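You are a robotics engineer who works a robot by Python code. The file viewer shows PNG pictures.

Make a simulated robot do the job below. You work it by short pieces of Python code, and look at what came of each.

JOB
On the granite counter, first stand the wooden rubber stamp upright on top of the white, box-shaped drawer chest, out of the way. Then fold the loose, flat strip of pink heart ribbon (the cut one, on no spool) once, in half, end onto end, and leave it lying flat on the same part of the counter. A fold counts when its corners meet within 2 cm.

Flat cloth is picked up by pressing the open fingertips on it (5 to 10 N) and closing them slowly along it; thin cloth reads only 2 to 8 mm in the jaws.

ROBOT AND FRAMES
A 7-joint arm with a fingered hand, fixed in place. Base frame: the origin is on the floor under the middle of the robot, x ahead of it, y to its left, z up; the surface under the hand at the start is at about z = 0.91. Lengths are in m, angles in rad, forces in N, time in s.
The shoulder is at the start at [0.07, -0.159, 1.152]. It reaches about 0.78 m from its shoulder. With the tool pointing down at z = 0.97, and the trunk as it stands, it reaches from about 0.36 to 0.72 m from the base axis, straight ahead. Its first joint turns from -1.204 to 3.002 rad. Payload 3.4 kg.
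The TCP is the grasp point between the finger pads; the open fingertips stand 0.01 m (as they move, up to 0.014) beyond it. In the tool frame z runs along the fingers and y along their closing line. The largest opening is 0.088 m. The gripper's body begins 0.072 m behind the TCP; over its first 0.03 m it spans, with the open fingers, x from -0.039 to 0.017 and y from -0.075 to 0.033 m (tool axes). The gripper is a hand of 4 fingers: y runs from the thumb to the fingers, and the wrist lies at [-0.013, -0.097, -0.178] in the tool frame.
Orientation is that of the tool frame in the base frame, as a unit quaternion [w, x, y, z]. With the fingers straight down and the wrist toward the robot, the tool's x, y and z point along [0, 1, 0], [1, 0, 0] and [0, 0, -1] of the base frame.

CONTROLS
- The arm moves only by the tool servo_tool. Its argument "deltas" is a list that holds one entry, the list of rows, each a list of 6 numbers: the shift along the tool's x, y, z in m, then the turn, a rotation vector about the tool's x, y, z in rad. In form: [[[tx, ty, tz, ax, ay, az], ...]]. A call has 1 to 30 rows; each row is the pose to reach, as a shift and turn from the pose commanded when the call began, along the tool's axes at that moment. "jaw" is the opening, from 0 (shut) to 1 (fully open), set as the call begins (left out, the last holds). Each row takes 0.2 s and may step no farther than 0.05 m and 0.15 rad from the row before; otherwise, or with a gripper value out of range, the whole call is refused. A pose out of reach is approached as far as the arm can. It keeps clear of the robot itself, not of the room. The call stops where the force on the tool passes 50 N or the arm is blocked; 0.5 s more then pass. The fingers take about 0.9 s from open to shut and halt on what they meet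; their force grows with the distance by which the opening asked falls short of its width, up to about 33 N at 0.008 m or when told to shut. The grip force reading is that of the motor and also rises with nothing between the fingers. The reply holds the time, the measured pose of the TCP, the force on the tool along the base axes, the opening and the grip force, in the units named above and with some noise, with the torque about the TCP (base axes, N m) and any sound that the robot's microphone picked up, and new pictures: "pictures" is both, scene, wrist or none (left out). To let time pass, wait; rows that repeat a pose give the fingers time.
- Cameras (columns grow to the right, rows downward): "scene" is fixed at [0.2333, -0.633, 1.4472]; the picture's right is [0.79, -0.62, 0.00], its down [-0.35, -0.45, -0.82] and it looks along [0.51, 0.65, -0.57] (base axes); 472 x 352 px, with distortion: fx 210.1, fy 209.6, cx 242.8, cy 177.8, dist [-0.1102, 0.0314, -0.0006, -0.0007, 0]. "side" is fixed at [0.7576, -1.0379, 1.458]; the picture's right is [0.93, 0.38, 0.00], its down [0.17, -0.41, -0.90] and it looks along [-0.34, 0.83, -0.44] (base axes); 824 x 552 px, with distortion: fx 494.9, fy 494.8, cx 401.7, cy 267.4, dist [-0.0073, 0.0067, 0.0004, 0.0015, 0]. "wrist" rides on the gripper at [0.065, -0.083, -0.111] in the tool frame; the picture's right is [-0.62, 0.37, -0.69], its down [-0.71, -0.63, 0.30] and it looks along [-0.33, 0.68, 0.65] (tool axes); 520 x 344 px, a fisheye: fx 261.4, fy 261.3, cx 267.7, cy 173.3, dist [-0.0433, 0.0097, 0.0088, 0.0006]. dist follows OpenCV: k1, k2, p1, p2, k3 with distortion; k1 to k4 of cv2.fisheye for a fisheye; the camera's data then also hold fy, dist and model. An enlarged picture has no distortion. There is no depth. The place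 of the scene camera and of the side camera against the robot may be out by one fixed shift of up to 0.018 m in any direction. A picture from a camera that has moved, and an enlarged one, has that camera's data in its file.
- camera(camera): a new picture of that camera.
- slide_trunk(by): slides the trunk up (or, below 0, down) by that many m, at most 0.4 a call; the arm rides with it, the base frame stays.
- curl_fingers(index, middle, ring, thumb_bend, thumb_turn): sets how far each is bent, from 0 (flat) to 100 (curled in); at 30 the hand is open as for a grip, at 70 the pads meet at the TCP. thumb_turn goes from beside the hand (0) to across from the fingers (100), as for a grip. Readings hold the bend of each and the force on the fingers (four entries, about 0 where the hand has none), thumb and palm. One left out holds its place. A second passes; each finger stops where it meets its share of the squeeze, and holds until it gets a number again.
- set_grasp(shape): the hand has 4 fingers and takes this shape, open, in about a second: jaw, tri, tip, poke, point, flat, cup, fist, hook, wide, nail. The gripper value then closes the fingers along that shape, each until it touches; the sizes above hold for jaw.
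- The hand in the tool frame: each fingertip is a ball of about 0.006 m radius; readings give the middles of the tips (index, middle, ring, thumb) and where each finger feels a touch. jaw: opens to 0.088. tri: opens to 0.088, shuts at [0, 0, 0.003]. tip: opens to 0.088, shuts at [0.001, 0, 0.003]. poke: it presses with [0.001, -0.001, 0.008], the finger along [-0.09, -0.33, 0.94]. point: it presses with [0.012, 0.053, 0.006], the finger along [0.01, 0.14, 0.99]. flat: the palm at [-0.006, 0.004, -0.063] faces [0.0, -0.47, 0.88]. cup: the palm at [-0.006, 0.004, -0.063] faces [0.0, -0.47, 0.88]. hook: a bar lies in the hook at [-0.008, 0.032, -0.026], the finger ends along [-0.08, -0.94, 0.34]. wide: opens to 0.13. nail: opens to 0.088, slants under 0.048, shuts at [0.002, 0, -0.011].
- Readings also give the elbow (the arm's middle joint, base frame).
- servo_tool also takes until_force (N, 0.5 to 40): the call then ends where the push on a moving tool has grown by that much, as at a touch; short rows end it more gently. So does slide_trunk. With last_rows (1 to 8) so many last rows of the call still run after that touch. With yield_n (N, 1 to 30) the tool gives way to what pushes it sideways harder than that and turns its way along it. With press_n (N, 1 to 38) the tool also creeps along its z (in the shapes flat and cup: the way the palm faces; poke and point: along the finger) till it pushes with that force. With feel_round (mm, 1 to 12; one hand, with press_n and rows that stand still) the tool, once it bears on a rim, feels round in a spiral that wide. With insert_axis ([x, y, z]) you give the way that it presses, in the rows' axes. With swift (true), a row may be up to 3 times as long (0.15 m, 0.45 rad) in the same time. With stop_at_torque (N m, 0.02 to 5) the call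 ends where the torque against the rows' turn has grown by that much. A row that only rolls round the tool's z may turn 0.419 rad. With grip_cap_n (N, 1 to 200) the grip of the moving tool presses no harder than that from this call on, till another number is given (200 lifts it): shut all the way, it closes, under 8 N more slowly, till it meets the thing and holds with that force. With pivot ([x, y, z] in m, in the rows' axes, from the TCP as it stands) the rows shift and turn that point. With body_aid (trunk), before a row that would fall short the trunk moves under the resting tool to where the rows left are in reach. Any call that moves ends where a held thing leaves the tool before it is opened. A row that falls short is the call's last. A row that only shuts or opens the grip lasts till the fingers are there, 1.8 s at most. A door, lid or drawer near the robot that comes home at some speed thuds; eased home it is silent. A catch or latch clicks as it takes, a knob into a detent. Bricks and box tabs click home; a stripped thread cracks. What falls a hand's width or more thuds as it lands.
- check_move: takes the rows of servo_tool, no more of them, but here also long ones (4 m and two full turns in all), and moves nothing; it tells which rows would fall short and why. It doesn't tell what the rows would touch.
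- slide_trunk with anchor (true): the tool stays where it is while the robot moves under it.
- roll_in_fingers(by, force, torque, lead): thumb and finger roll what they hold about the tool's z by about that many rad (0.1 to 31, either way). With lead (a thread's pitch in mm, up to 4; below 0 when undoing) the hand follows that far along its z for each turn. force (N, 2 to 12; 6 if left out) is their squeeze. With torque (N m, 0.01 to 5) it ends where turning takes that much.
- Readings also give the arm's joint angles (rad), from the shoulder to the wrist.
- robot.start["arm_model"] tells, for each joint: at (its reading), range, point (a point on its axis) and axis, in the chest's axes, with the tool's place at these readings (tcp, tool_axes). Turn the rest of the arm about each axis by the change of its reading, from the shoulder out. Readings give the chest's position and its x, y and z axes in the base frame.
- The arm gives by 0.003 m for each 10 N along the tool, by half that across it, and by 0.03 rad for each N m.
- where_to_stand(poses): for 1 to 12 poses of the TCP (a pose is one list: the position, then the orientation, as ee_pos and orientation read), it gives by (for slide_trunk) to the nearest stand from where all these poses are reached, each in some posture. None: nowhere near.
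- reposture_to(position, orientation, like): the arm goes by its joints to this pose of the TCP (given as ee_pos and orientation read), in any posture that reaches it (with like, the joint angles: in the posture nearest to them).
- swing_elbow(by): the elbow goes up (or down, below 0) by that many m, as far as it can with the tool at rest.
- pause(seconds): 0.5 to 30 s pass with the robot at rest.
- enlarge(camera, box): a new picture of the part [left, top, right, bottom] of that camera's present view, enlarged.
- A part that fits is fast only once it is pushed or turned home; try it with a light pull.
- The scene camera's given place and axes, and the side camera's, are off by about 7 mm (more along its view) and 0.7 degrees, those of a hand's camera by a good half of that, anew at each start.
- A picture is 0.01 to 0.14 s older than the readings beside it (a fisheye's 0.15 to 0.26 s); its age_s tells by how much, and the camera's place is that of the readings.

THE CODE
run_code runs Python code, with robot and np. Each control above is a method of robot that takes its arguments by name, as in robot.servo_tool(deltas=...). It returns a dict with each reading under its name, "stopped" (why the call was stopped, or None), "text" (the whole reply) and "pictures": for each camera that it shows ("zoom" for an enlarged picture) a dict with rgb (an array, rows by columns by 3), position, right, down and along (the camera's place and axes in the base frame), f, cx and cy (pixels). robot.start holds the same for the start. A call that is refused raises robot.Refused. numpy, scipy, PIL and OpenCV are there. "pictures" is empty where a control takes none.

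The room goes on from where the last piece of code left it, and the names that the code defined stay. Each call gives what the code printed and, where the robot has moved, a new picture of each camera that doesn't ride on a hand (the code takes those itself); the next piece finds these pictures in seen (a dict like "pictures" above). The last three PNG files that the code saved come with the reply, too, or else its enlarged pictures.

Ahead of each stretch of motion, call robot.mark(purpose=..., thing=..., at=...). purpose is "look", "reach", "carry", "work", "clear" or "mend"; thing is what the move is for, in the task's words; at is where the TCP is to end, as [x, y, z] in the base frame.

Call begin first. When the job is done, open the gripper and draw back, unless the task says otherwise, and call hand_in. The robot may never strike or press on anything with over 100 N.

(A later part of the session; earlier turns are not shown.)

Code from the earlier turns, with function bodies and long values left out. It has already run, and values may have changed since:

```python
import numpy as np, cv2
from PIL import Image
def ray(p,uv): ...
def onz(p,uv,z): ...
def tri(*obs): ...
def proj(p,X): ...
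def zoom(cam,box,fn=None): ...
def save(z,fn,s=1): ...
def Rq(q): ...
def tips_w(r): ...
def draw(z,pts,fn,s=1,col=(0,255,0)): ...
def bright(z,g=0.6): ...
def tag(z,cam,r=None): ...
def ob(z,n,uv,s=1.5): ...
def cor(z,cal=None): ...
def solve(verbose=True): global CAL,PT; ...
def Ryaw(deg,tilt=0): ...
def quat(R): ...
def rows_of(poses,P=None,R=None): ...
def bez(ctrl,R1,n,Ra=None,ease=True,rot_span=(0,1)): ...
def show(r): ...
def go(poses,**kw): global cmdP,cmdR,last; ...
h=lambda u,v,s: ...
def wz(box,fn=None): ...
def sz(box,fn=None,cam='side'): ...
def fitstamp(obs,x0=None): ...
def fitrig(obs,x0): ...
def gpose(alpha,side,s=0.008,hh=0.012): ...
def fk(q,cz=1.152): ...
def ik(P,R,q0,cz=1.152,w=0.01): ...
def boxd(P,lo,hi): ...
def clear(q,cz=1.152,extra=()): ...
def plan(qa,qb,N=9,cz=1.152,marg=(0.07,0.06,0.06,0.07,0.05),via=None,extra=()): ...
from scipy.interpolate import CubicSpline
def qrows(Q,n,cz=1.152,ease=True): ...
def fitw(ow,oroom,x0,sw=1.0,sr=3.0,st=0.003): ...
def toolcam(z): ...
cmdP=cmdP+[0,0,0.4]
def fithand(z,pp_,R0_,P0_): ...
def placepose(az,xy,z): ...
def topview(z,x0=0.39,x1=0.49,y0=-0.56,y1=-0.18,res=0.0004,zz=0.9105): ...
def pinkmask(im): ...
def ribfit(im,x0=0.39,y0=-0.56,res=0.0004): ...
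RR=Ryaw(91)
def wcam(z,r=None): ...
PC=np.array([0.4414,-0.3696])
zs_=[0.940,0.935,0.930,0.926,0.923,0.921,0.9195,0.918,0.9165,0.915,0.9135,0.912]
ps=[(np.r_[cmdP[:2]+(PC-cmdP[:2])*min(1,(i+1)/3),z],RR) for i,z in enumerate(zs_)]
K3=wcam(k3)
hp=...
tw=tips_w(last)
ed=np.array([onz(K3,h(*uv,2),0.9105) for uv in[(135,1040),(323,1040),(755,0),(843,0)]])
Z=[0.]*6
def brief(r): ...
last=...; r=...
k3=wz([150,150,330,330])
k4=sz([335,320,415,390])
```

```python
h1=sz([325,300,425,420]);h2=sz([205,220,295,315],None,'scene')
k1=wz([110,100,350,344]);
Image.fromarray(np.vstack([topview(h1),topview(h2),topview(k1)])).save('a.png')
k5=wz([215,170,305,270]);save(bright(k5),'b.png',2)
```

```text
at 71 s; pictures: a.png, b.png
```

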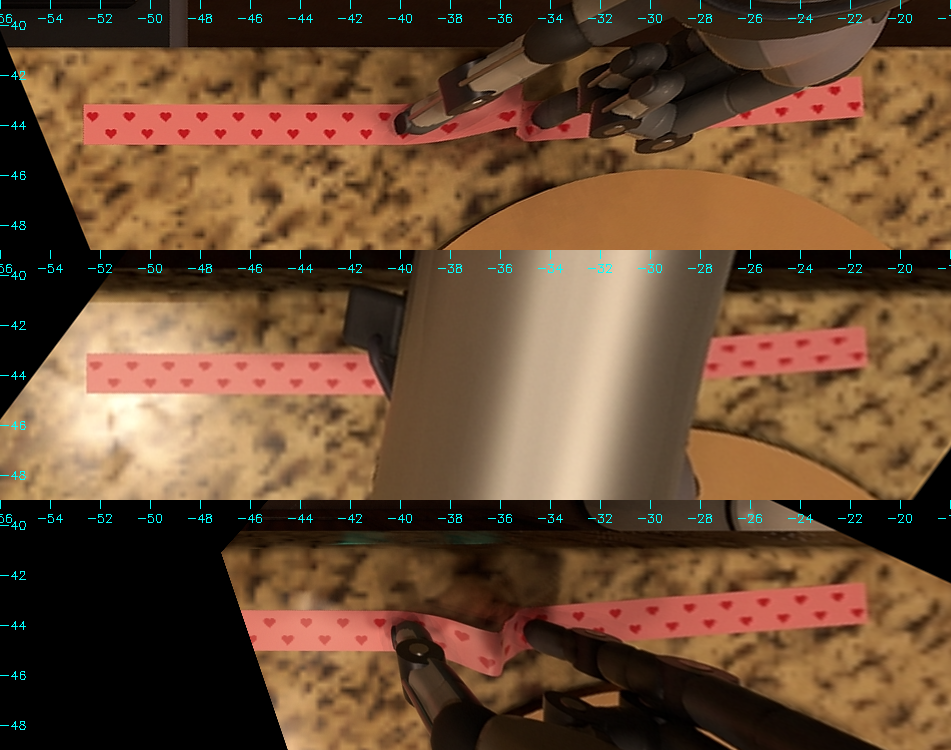

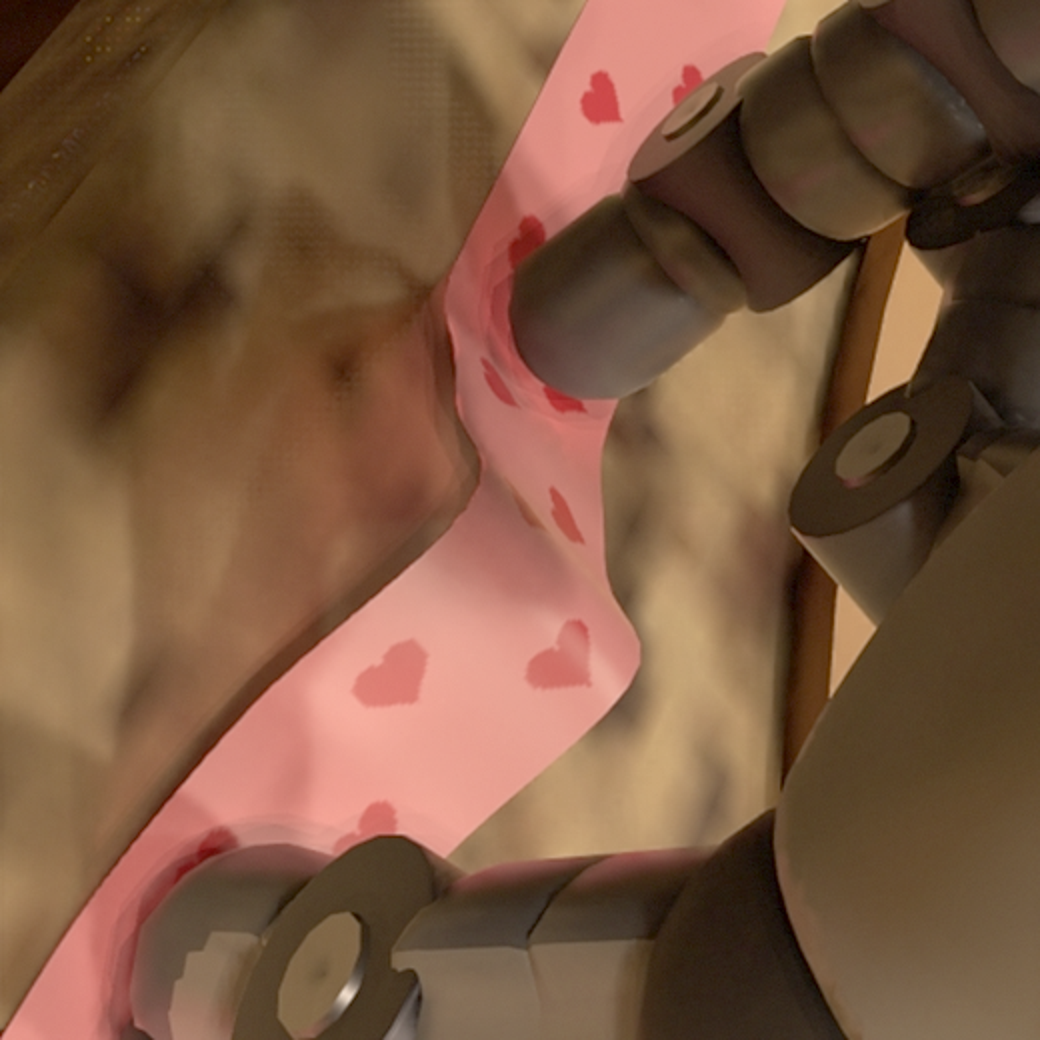

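```python
r=robot.servo_tool(deltas=[[Z]*3],press_n=7);last=r;brief(r)
r=robot.servo_tool(deltas=[[Z]*8],press_n=7,jaw=0.0,grip_cap_n=7.5);last=r;brief(r)
k3=wz([170,150,330,310]);save(bright(k3),'a.png',2)
k4=sz([335,320,415,390]);save(k4,'b.png')
h1=sz([325,300,425,420]);h2=sz([205,220,295,315],None,'scene');k1=wz([110,100,350,344])
Image.fromarray(np.vstack([topview(h1),topview(h2),topview(k1)])).save('c.png')
```

```text
{'stopped': 'stopped in row 3: the held thing left the tool; the commanded pose is now the measured one', 'clock': 71.9, 'ee_pos': [0.4397, -0.3691, 0.9207], 'contact_force': [-0.7, -0.1, 1.9], 'mean force': [0.07, -1.92, 7.51], 'opening': 0.0341, 'grip_force': 0.2, 'finger forces': [1.2, 0.0, 0.0, 0.0, 0.1, 0.1], 'fingertips': [[0.0, 0.0244, 0.0043], [-0.0067, -0.0034, -0.0405], [-0.0212, -0.0066, -0.0472], [0.0, -0.0228, 0.0019]], 'touch': [[0.0017, 0.0259, 0.0102], None, None, None]}
{'stopped': None, 'clock': 74.9, 'ee_pos': [0.4398, -0.3683, 0.9206], 'contact_force': [-0.1, 2.1, 7.5], 'mean force': [0.24, 1.9, 7.05], 'opening': 0.0, 'grip_force': 7.7, 'finger forces': [0.0, 0.0, 0.0, 0.1, 3.2, 0.0], 'fingertips': [[0.0004, 0.0051, 0.0033], [-0.007, -0.0018, -0.0491], [-0.0213, -0.0035, -0.054], [-0.0004, -0.0065, 0.0026]], 'touch': [None, None, None, [0.0031, -0.0102, 0.0118]]}
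at 75 s; pictures: scene, side, a.png, b.png, c.png
```

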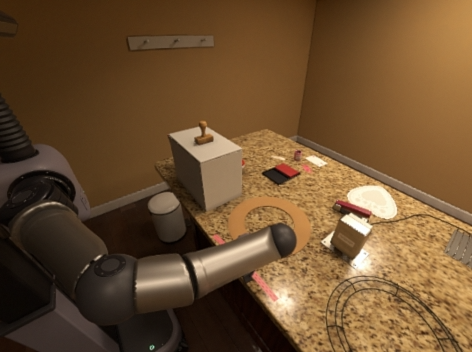

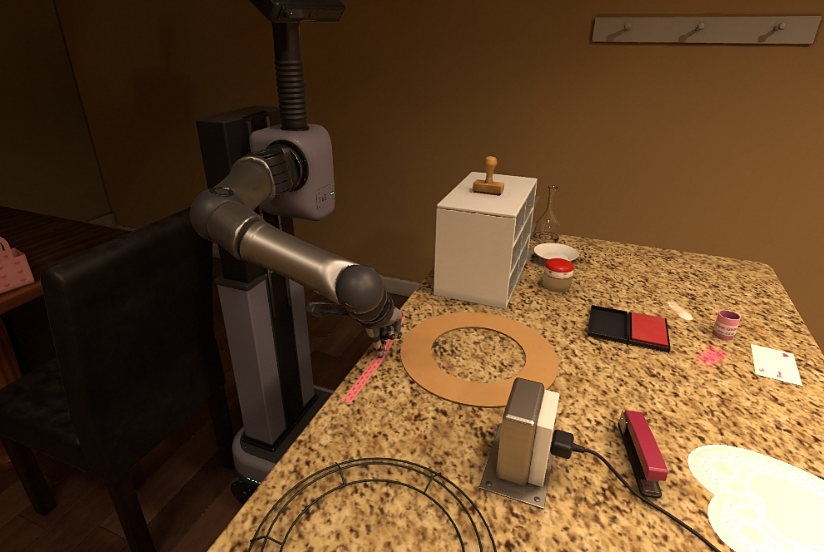

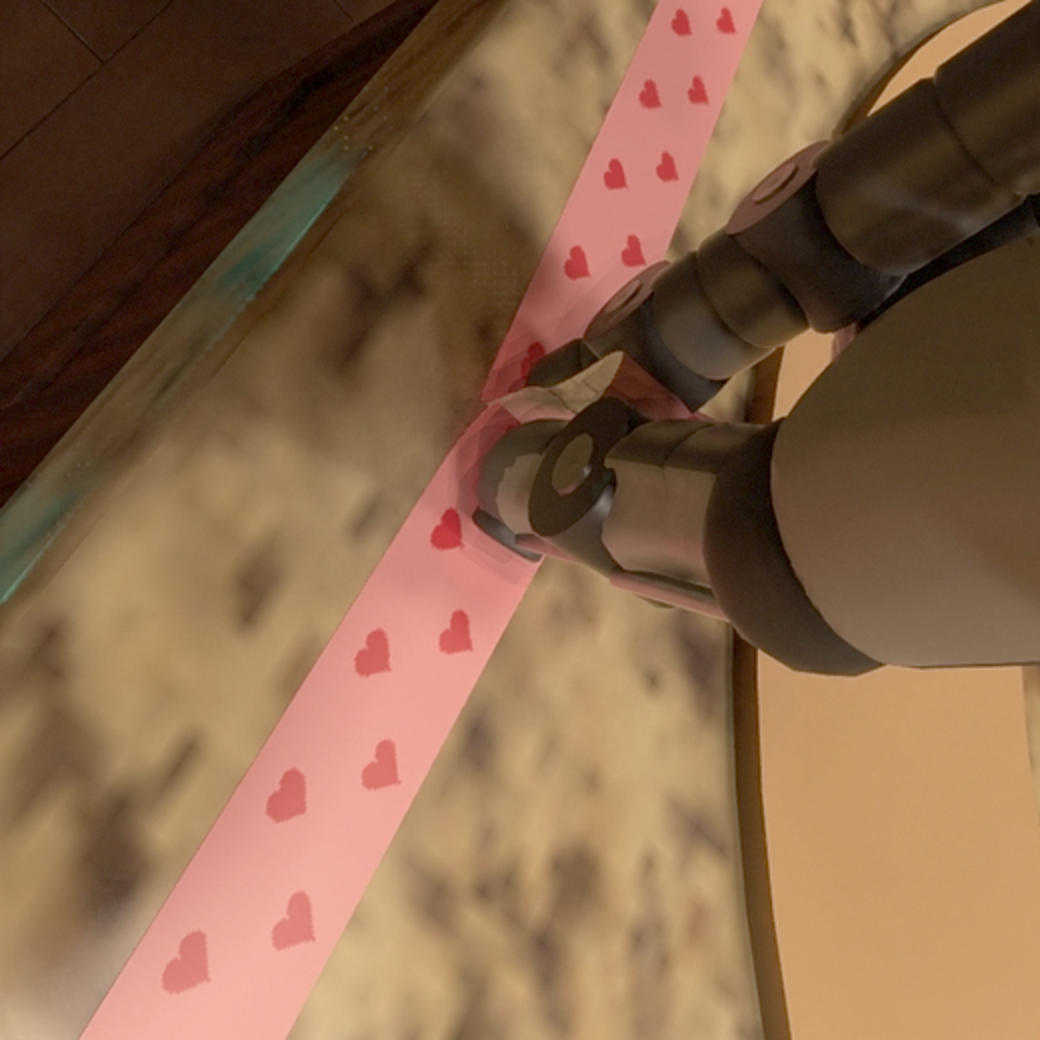

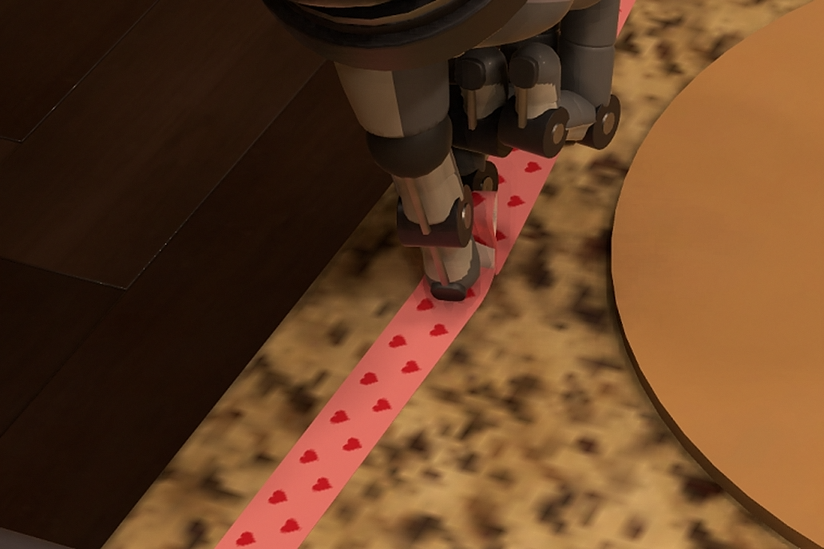

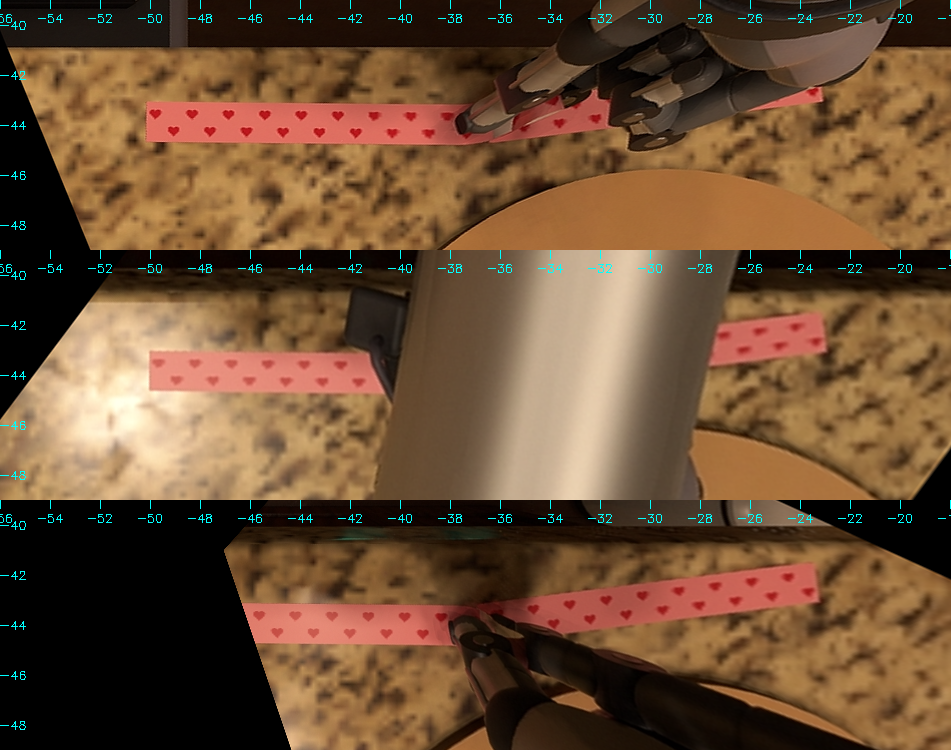

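```python
cmdP=np.array(last['ee_pos'])+[0,0,-0.002];cmdR=RR.copy()
robot.mark(purpose='work',thing='pink heart ribbon',at=[0.438,-0.25,1.075])
P0=cmdP.copy()
r=go([(P0+[0,0.001*i*i/3,d],RR) for i,d in enumerate([0.004,0.009,0.016,0.024,0.032])])
k3=wz([130,130,330,330]);save(bright(k3),'a.png',2)
k4=sz([325,305,425,410]);save(k4,'b.png')
```

```text
clock: 76.5
ee_pos: [0.4399, -0.3649, 0.9477]
orientation: [0.002, -0.009, 1.0, 0.001]
contact_force: [0.3, 1.0, -0.1]
torque: [0.02, 0.05, -0.01]
opening: 0.0
grip_force: 7.9
shape: tip
bend: [66.0, 100.0, 100.0, 70.0, 100.0]
finger forces: [0.0, 0.0, 0.0, 0.0, 0.0, 0.1]
fingertips: [[0.0004, 0.0051, 0.0033], [-0.007, -0.0018, -0.0491], [-0.0215, -0.0035, -0.0553], [-0.0004, -0.0065, 0.0026]]
joint angles: [1.862, 1.318, 1.121, 1.312, -0.81, -1.482, -1.696]
elbow: [0.1638, -0.423, 1.1664]
joints allow a turn about the tool's z of: [4.189, -1.571]
trunk travel left (down, up): [-0.773, 0.067]
chest position: [0.0002, -0.0022, 1.1489]
chest axes: [[1.0, 0.0, -0.0003], [0.0, 1.0, 0.0019], [0.0003, -0.0019, 1.0]]
at 79 s; pictures: scene, side, a.png, b.png
```

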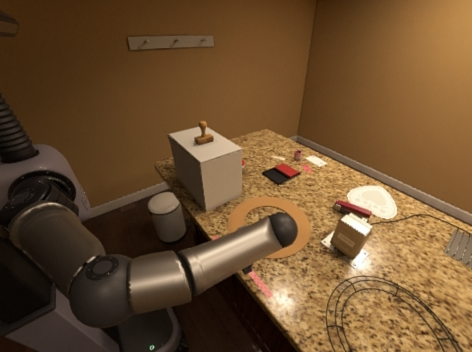

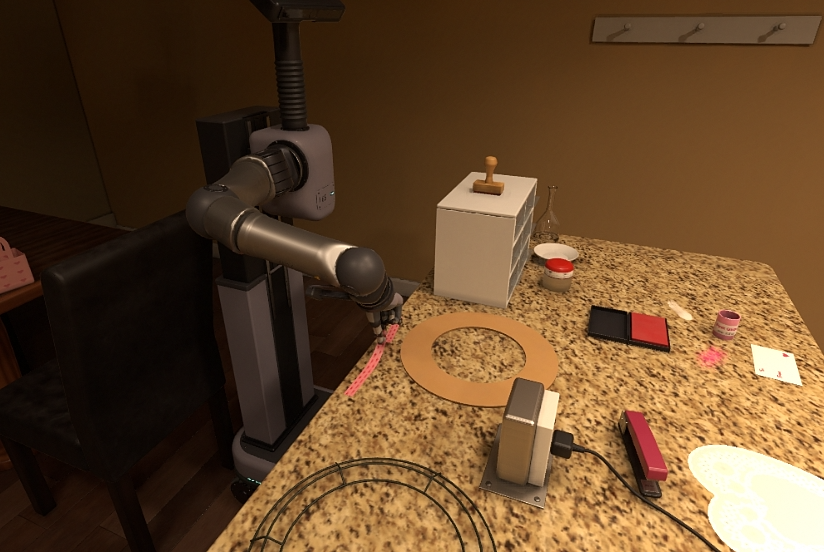

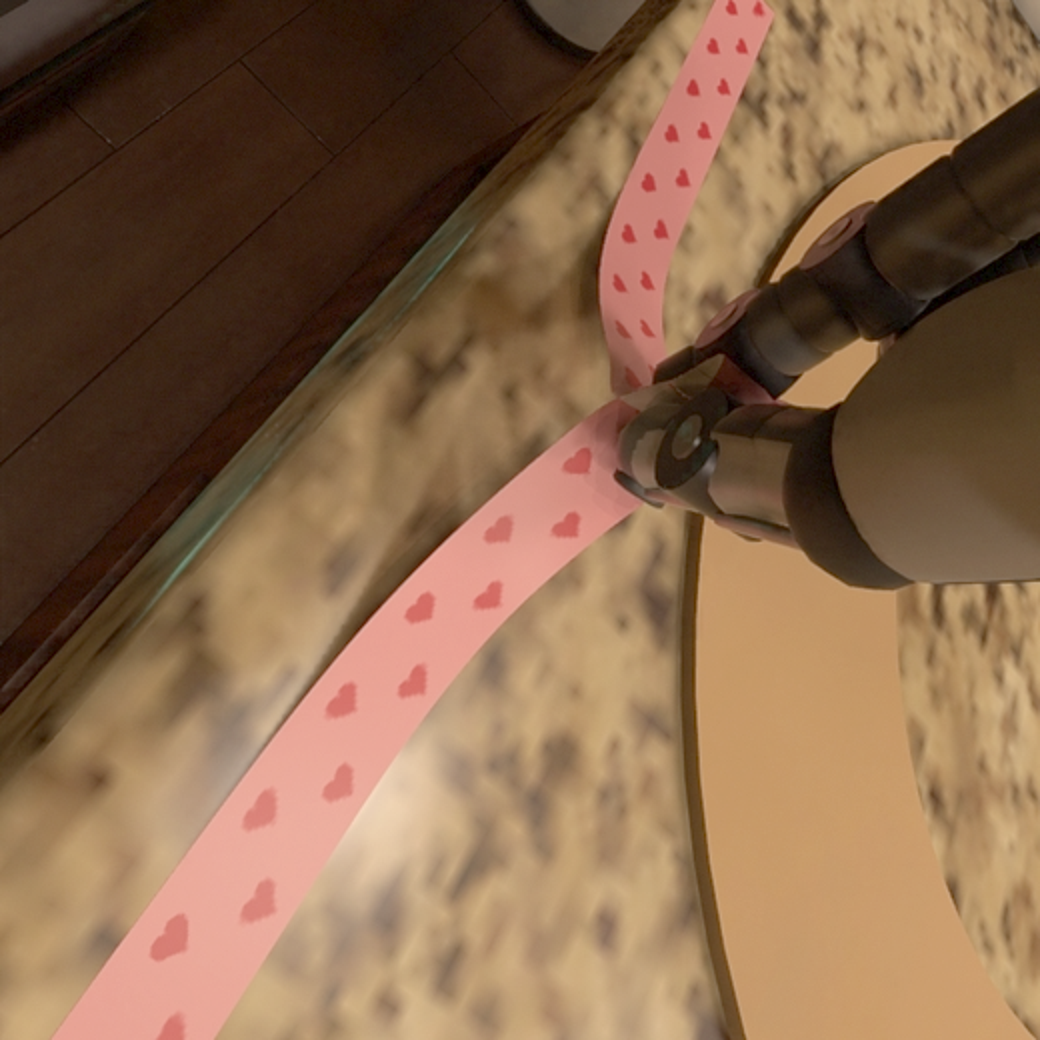

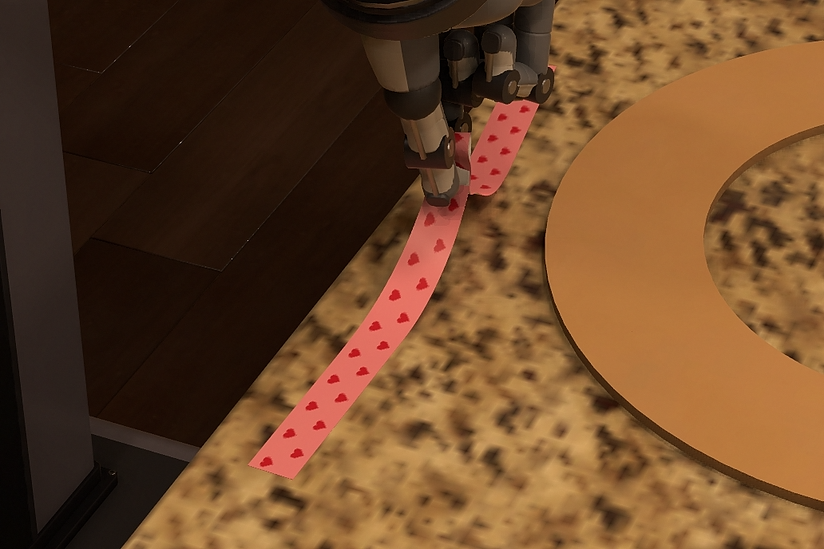

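```python
TOP=np.array([0.441,-0.245,1.072])
pl=bez([cmdP,[0.4405,-0.345,1.01],[0.441,-0.30,1.06],TOP],RR,18)
print(robot.check_move(deltas=[rows_of(pl)])['text'])
r=go(pl)
k3=wz([60,110,330,344]);save(bright(k3),'a.png',2)
k4=sz([350,215,450,335]);save(k4,'b.png')
k5=sz([185,165,265,255],None,'scene');save(k5,'c.png',2)
```

```text
every row is in reach
fingertips at the last pose, as now bent (base frame): [[0.44, -0.242, 1.067], [0.448, -0.249, 1.12], [0.462, -0.25, 1.126], [0.442, -0.253, 1.068]]
clock: 86.0
ee_pos: [0.4413, -0.2462, 1.0708]
orientation: [0.002, -0.009, 1.0, 0.001]
contact_force: [0.6, -0.4, -0.4]
torque: [-0.03, -0.03, 0.01]
opening: 0.0
grip_force: 7.6
shape: tip
bend: [66.0, 100.0, 100.0, 70.0, 100.0]
finger forces: [0.1, 0.0, 0.0, 0.0, 0.1, 0.0]
fingertips: [[0.0004, 0.0051, 0.0033], [-0.007, -0.0018, -0.0491], [-0.0215, -0.0035, -0.0553], [-0.0004, -0.0065, 0.0026]]
joint angles: [2.122, 1.241, 1.199, 1.613, -0.787, -1.489, -1.218]
elbow: [0.1748, -0.4178, 1.204]
joints allow a turn about the tool's z of: [5.411, -1.92]
trunk travel left (down, up): [-0.773, 0.067]
chest position: [0.0003, -0.0019, 1.1489]
chest axes: [[1.0, 0.0, -0.0004], [0.0, 1.0, 0.0016], [0.0004, -0.0016, 1.0]]
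at 89 s; pictures: scene, side, a.png, b.png, c.png
```

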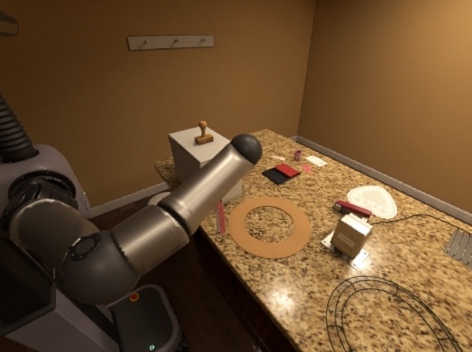

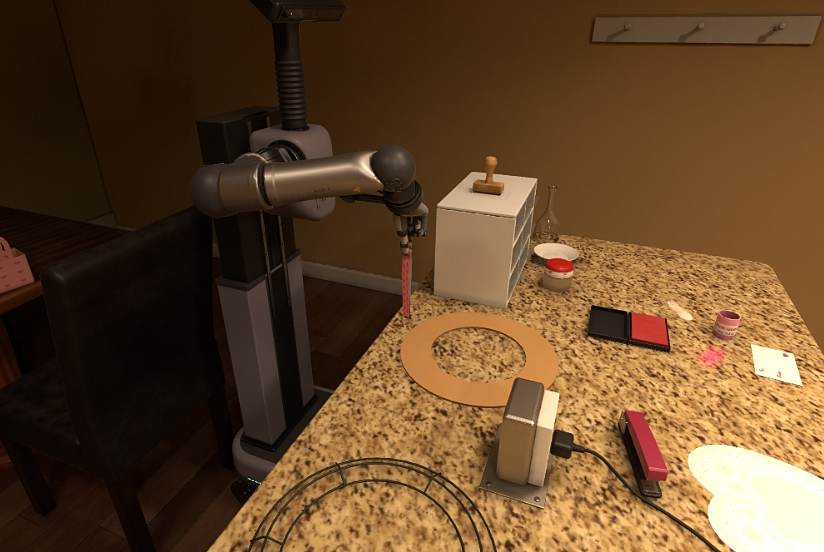

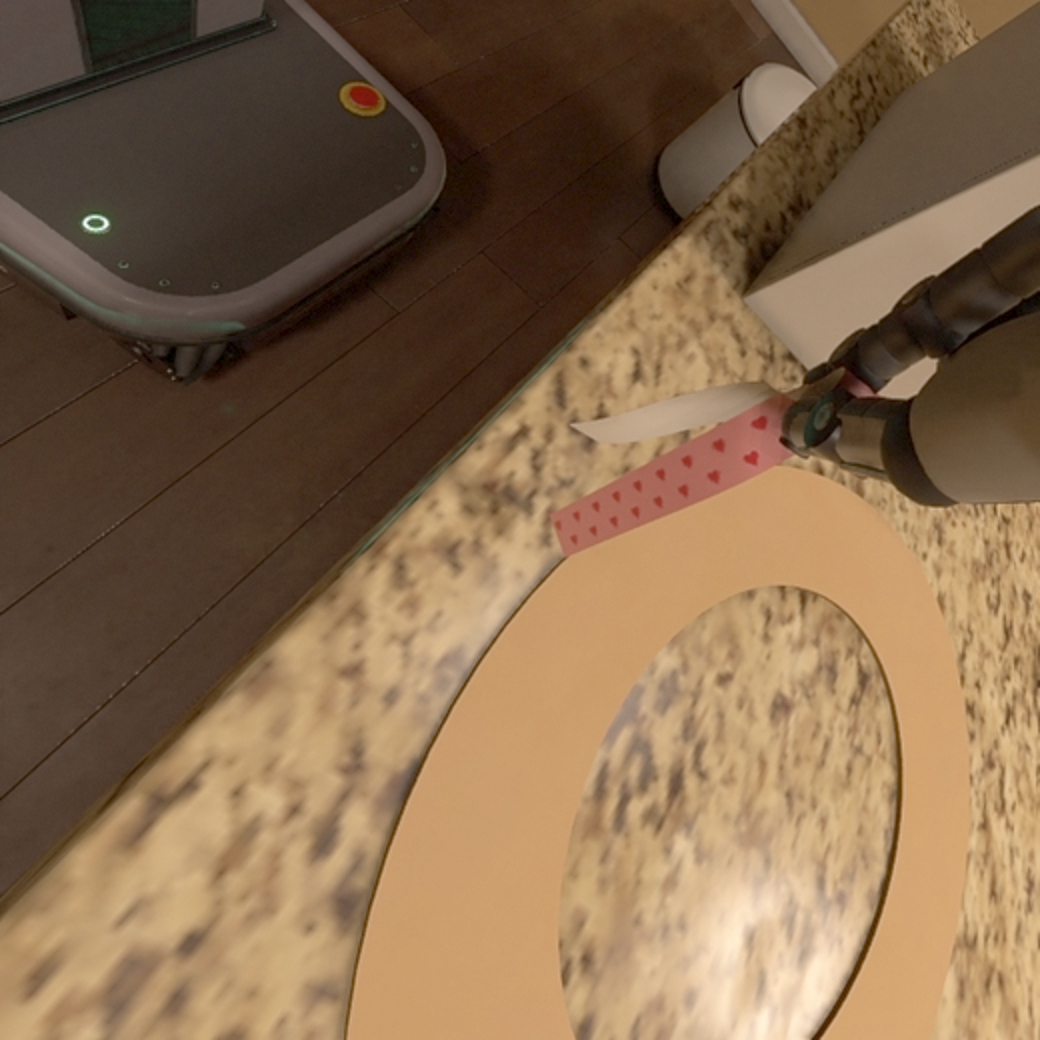

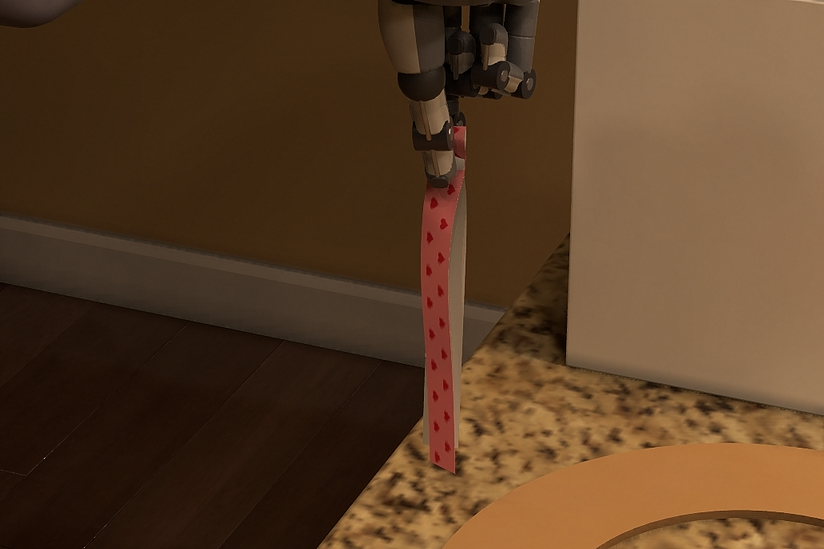

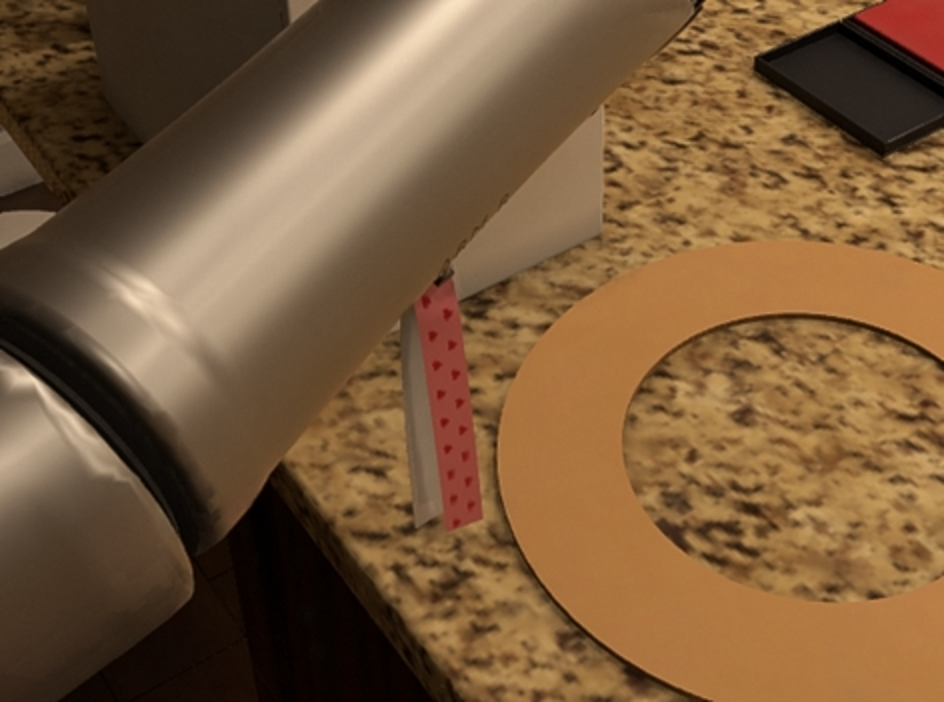

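```python
k3=wz([160,180,280,270]);save(bright(k3),'a.png',2)
k4=sz([380,275,440,330]);save(bright(k4,0.8),'b.png')
k5=sz([205,205,245,245],None,'scene');save(bright(k5,0.8),'c.png',2)
```

```text
at 94 s; pictures: a.png, b.png, c.png
```

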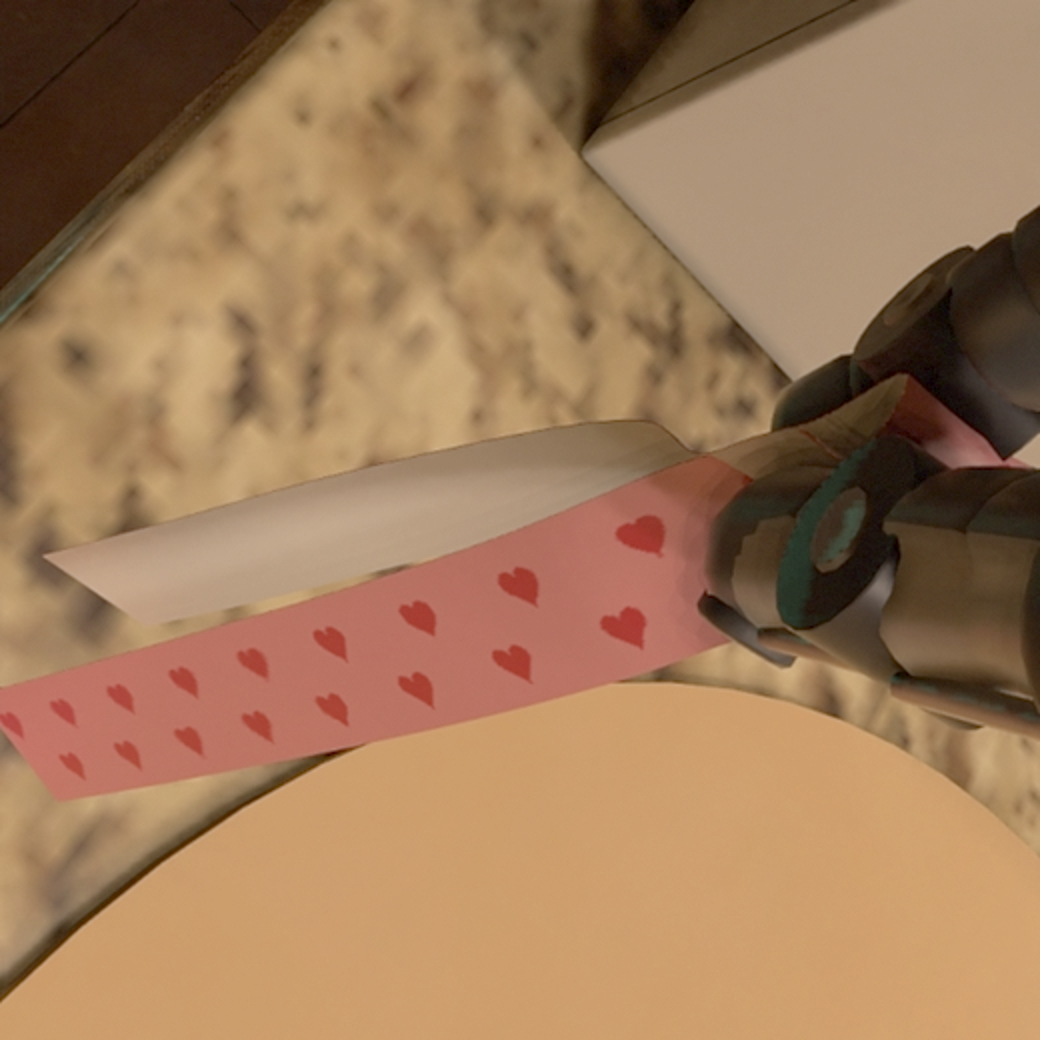

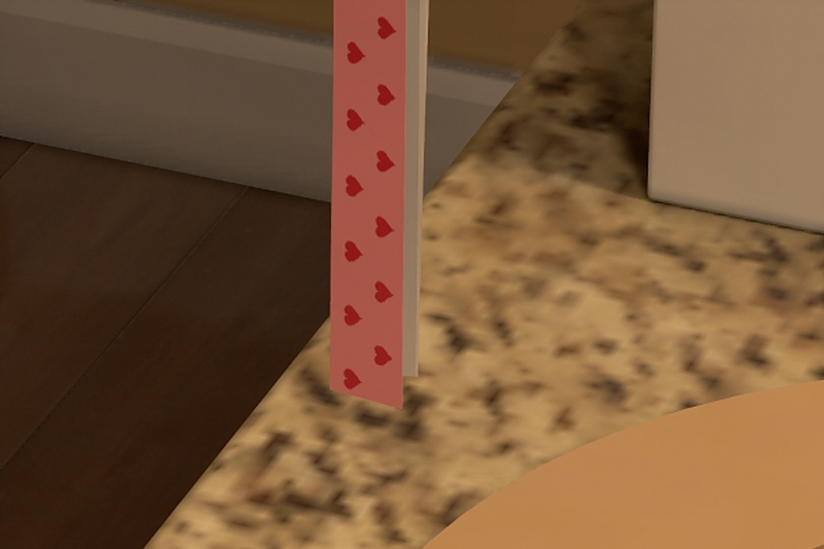

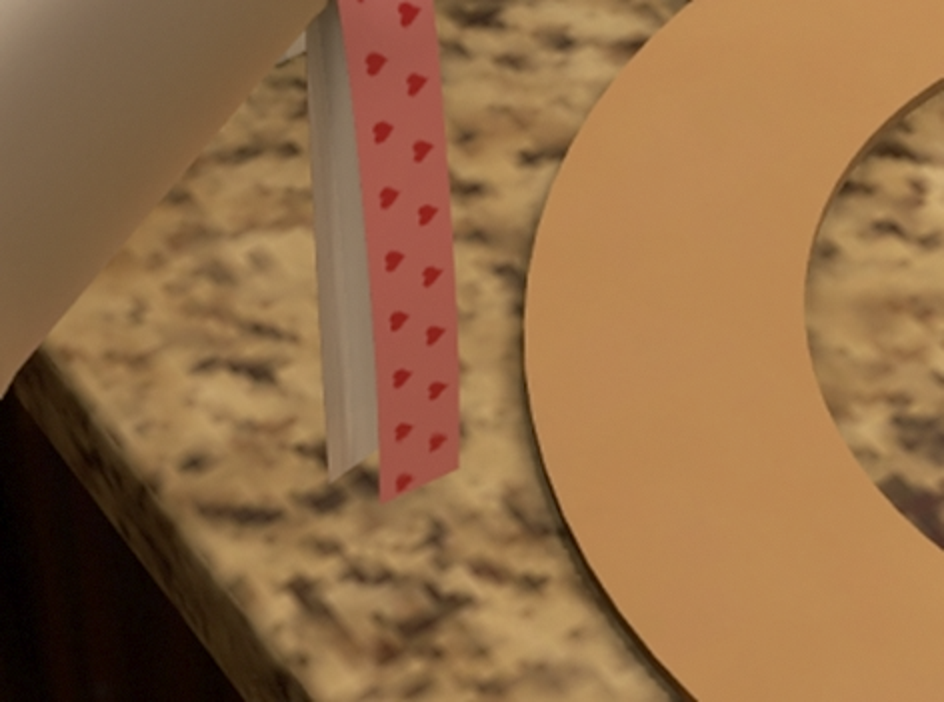

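```python
K3,K4,K5=wcam(k3),cor(k4),cor(k5)
print('N inner',tri((K4,(330,387)),(K5,h(381,503,2))),'N outer',tri((K4,(402,409)),(K5,h(459,468,2)),(K3,h(60,801,2))))
print('F inner',tri((K3,h(43,555,2)),(K5,h(331,481,2))),'F outer',tri((K4,(418,376)),(K3,h(153,624,2))))
END=np.array([0.4405,-0.385,0.9275]);RE=Ryaw(91,14)
pl=bez([cmdP,[0.441,-0.275,1.05],[0.4405,-0.345,0.975],END],RE,24,rot_span=(0.1,0.9))
print(np.array([p for p,_ in pl]))
print(robot.check_move(deltas=[rows_of(pl+[(END+[0,-0.02,-0.004],RE)])])['text'])
```

```text
N inner (array([ 0.4318, -0.2513,  0.9301]), [0.0003, 0.0003]) N outer (array([ 0.4479, -0.2567,  0.932 ]), [0.0013, 0.0026, 0.0024])
F inner (array([ 0.4291, -0.2372,  0.9249]), [0.0003, 0.0003]) F outer (array([ 0.4446, -0.2354,  0.9265]), [0.0003, 0.0003])
[[ 0.441  -0.2472  1.0704]
 [ 0.441  -0.2504  1.0679]
 [ 0.441  -0.2544  1.0645]
 [ 0.441  -0.2593  1.0603]
 [ 0.441  -0.265   1.0552]
 [ 0.4409 -0.2713  1.0493]
 [ 0.4409 -0.2782  1.0427]
 [ 0.4409 -0.2855  1.0355]
 [ 0.4408 -0.2933  1.0278]
 [ 0.4408 -0.3013  1.0196]
 [ 0.4408 -0.3095  1.0111]
 [ 0.4407 -0.3178  1.0025]
 [ 0.4407 -0.3259  0.9938]
 [ 0.4406 -0.334   0.9851]
 [ 0.4406 -0.3417  0.9767]
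 [ 0.4406 -0.3491  0.9686]
 [ 0.4406 -0.356   0.9609]
 [ 0.4405 -0.3623  0.9538]
 [ 0.4405 -0.368   0.9473]
 [ 0.4405 -0.373   0.9416]
 [ 0.4405 -0.3772  0.9367]
 [ 0.4405 -0.3806  0.9327]
 [ 0.4405 -0.3832  0.9296]
 [ 0.4405 -0.385   0.9275]]
every row is in reach
fingertips at the last pose, as now bent (base frame): [[0.44, -0.401, 0.92], [0.448, -0.421, 0.969], [0.462, -0.423, 0.975], [0.442, -0.413, 0.918]]
at 98 s; pictures: scene, side
```

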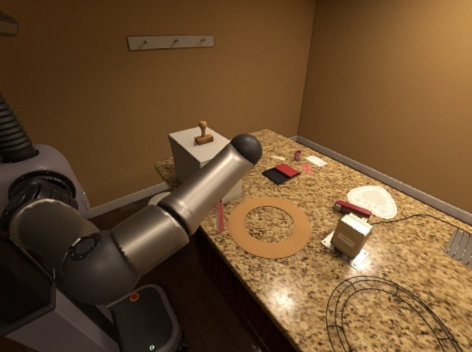

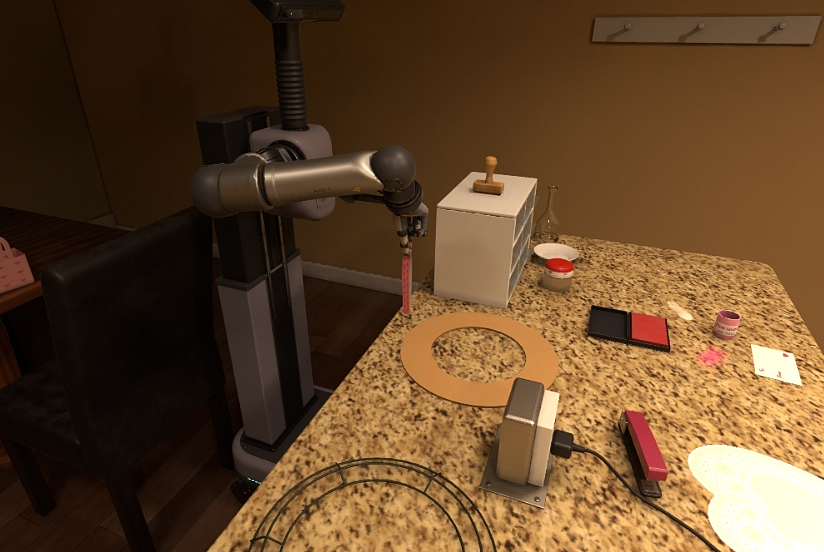

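```python
W=np.array([cmdP,[0.4405,-0.252,1.059],[0.440,-0.275,1.047],[0.4395,-0.30,1.034],[0.4395,-0.325,1.016],[0.4395,-0.35,0.992],[0.4395,-0.372,0.965],[0.440,-0.388,0.942],[0.440,-0.396,0.929]])
L=np.r_[0,np.cumsum(np.linalg.norm(np.diff(W,axis=0),axis=1))];cs=CubicSpline(L,W,bc_type='natural')
n=24;t=np.arange(1,n+1)/n;s=0.55*(1-np.cos(np.pi*t))/2+0.45*t
pl=[(cs(si*L[-1]),Ryaw(91,14*np.clip((si-0.05)/0.85,0,1))) for si in s]
chk=robot.check_move(deltas=[rows_of(pl)])['text'];print(chk)
if chk.startswith('every row'):
    robot.mark(purpose='work',thing='pink heart ribbon',at=[0.44,-0.396,0.926])
    r=go(pl)
    k3=wz([170,100,350,300]);save(bright(k3),'a.png',2)
    k4=sz([345,305,425,385]);save(k4,'b.png')
    h1=sz([325,300,425,420]);h2=sz([205,220,295,315],None,'scene');k1=wz([110,100,350,344])
    Image.fromarray(np.vstack([topview(h1),topview(h2),topview(k1)])).save('c.png')
```

```text
every row is in reach
fingertips at the last pose, as now bent (base frame): [[0.44, -0.392, 0.925], [0.448, -0.412, 0.975], [0.462, -0.414, 0.981], [0.441, -0.404, 0.923]]
clock: 106.0
ee_pos: [0.441, -0.3998, 0.9282]
orientation: [0.002, -0.009, 0.993, 0.121]
contact_force: [1.1, -0.5, -1.8]
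torque: [0.01, 0.0, 0.03]
opening: 0.0
grip_force: 7.6
shape: tip
bend: [67.0, 100.0, 100.0, 70.0, 100.0]
finger forces: [0.0, 0.0, 0.0, 0.0, 0.1, 0.0]
fingertips: [[0.0002, 0.0038, 0.004], [-0.007, -0.0018, -0.0491], [-0.0215, -0.0035, -0.0553], [-0.0001, -0.007, 0.0028]]
joint angles: [1.689, 1.192, 1.073, 0.888, -0.471, -1.67, -2.019]
elbow: [0.1978, -0.4092, 1.1491]
joints allow a turn about the tool's z of: [4.887, -1.047]
trunk travel left (down, up): [-0.773, 0.067]
chest position: [0.001, -0.0025, 1.147]
chest axes: [[1.0, 0.0, -0.0005], [0.0, 1.0, 0.002], [0.0005, -0.002, 1.0]]
at 110 s; pictures: scene, side, a.png, b.png, c.png
```

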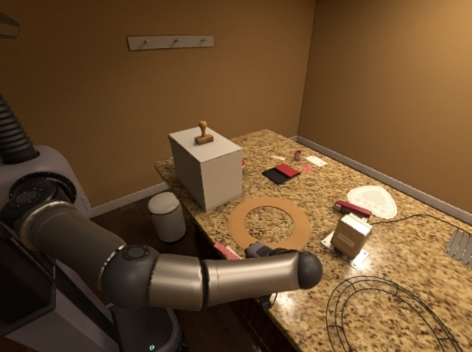

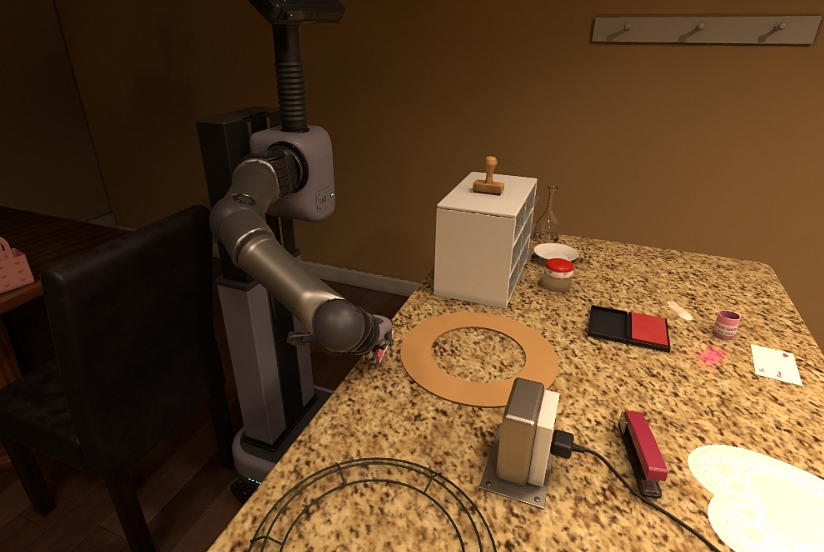

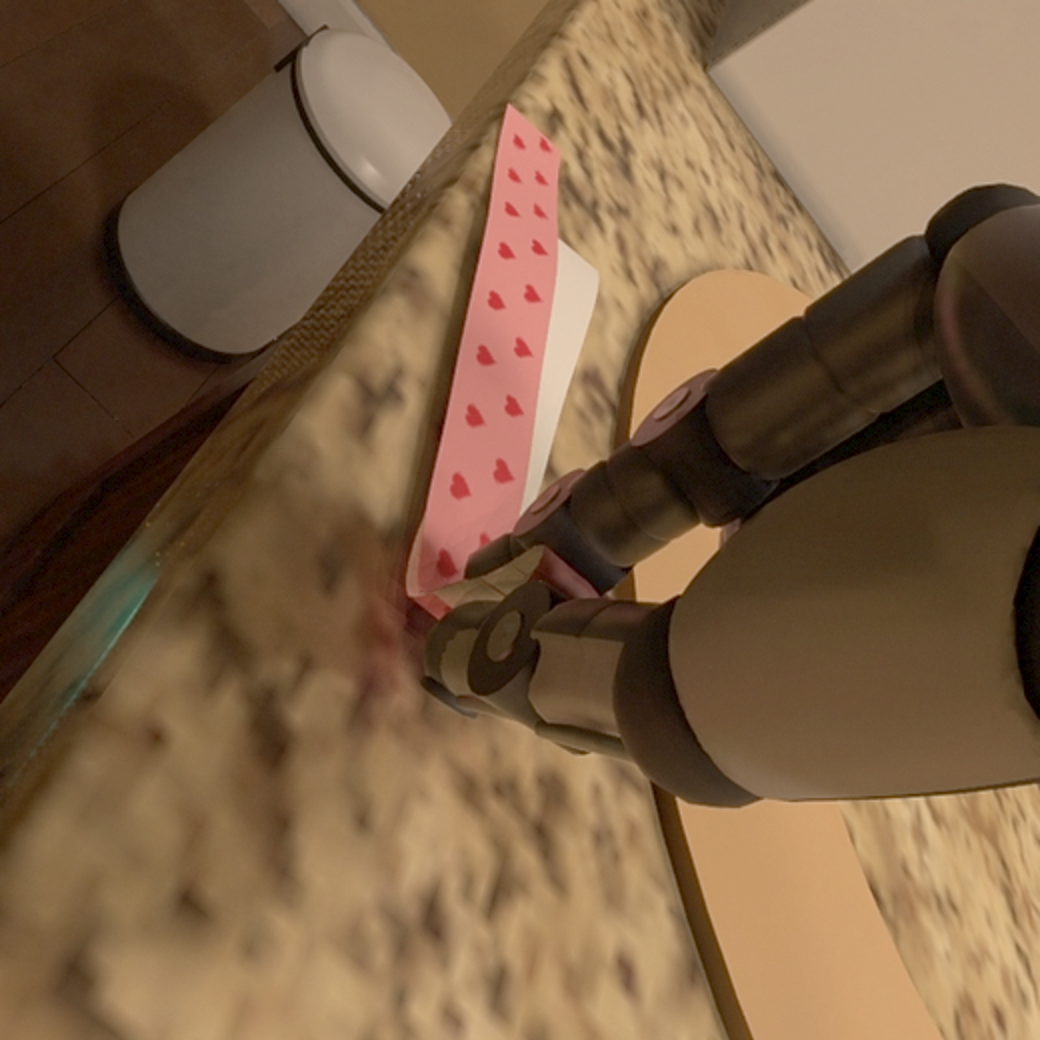

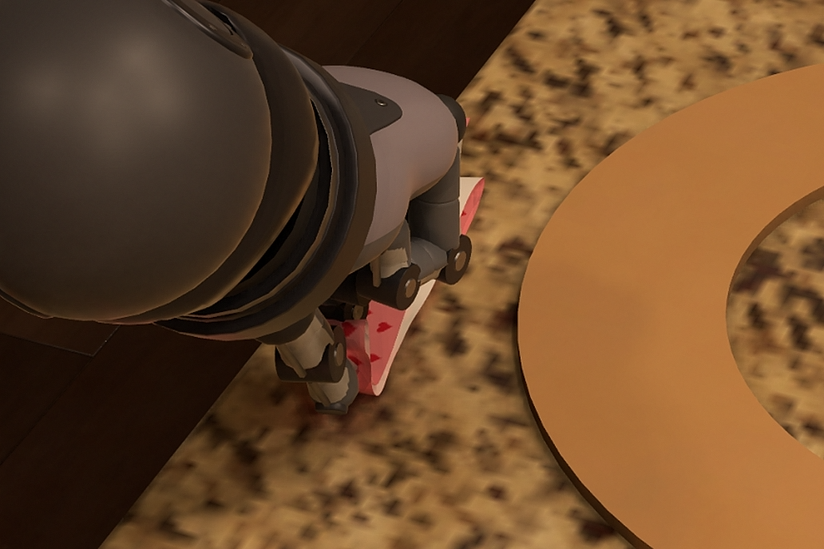

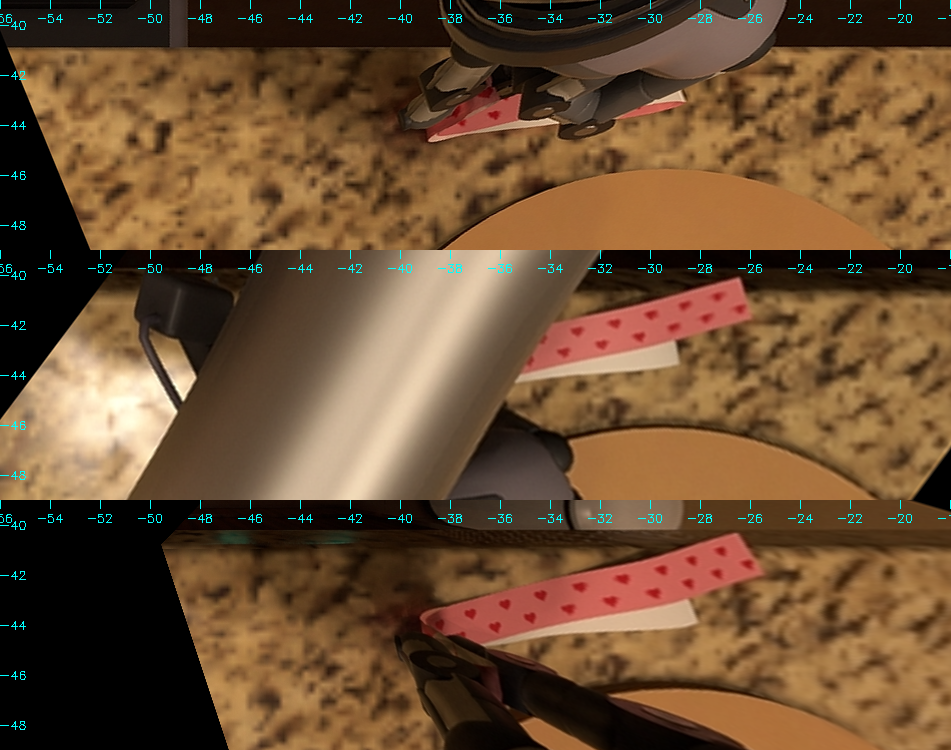

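```python
RY=Ryaw(86)
W=np.array([cmdP,[0.440,-0.378,0.965],[0.440,-0.345,1.01],[0.440,-0.305,1.045],[0.440,-0.265,1.064],[0.440,-0.225,1.070],[0.440,-0.19,1.070]])
L=np.r_[0,np.cumsum(np.linalg.norm(np.diff(W,axis=0),axis=1))];cs=CubicSpline(L,W,bc_type='natural')
n=27;t=np.arange(1,n+1)/n;s=0.8*(1-np.cos(np.pi*t))/2+0.2*t
pl=[(cs(si*L[-1]),Ryaw(91-5*min(1,si/0.6),14*(1-min(1,si/0.6)))) for si in s]
chk=robot.check_move(deltas=[rows_of(pl)])['text'];print(chk)
if chk.startswith('every row'):
    robot.mark(purpose='mend',thing='pink heart ribbon',at=[0.44,-0.19,1.07])
    r=go(pl)
    k3=wz([130,150,310,300]);save(bright(k3),'a.png',1.5)
    k4=sz([365,205,465,325]);save(bright(k4,0.8),'b.png')
    k5=sz([180,160,250,240],None,'scene');save(bright(k5,0.8),'c.png',2)
```

```text
every row is in reach
fingertips at the last pose, as now bent (base frame): [[0.44, -0.188, 1.065], [0.447, -0.195, 1.118], [0.461, -0.197, 1.124], [0.44, -0.199, 1.066]]
clock: 118.7
ee_pos: [0.4414, -0.1919, 1.0675]
orientation: [0.003, 0.035, 0.999, 0.002]
contact_force: [-0.2, -0.1, 0.3]
torque: [0.03, -0.05, -0.01]
opening: 0.0
grip_force: 7.9
shape: tip
bend: [67.0, 100.0, 100.0, 70.0, 100.0]
finger forces: [0.1, 0.0, 0.0, 0.0, 0.1, 0.0]
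fingertips: [[0.0002, 0.0038, 0.004], [-0.007, -0.0018, -0.0491], [-0.0215, -0.0035, -0.0553], [-0.0001, -0.007, 0.0028]]
joint angles: [2.128, 1.208, 1.204, 1.761, -0.815, -1.321, -1.009]
elbow: [0.18, -0.4099, 1.2049]
joints allow a turn about the tool's z of: [5.061, -2.094]
trunk travel left (down, up): [-0.773, 0.067]
chest position: [-0.0004, -0.0016, 1.1493]
chest axes: [[1.0, 0.0, -0.0005], [0.0, 1.0, 0.0015], [0.0005, -0.0015, 1.0]]
at 121 s; pictures: scene, side, a.png, b.png, c.png
```

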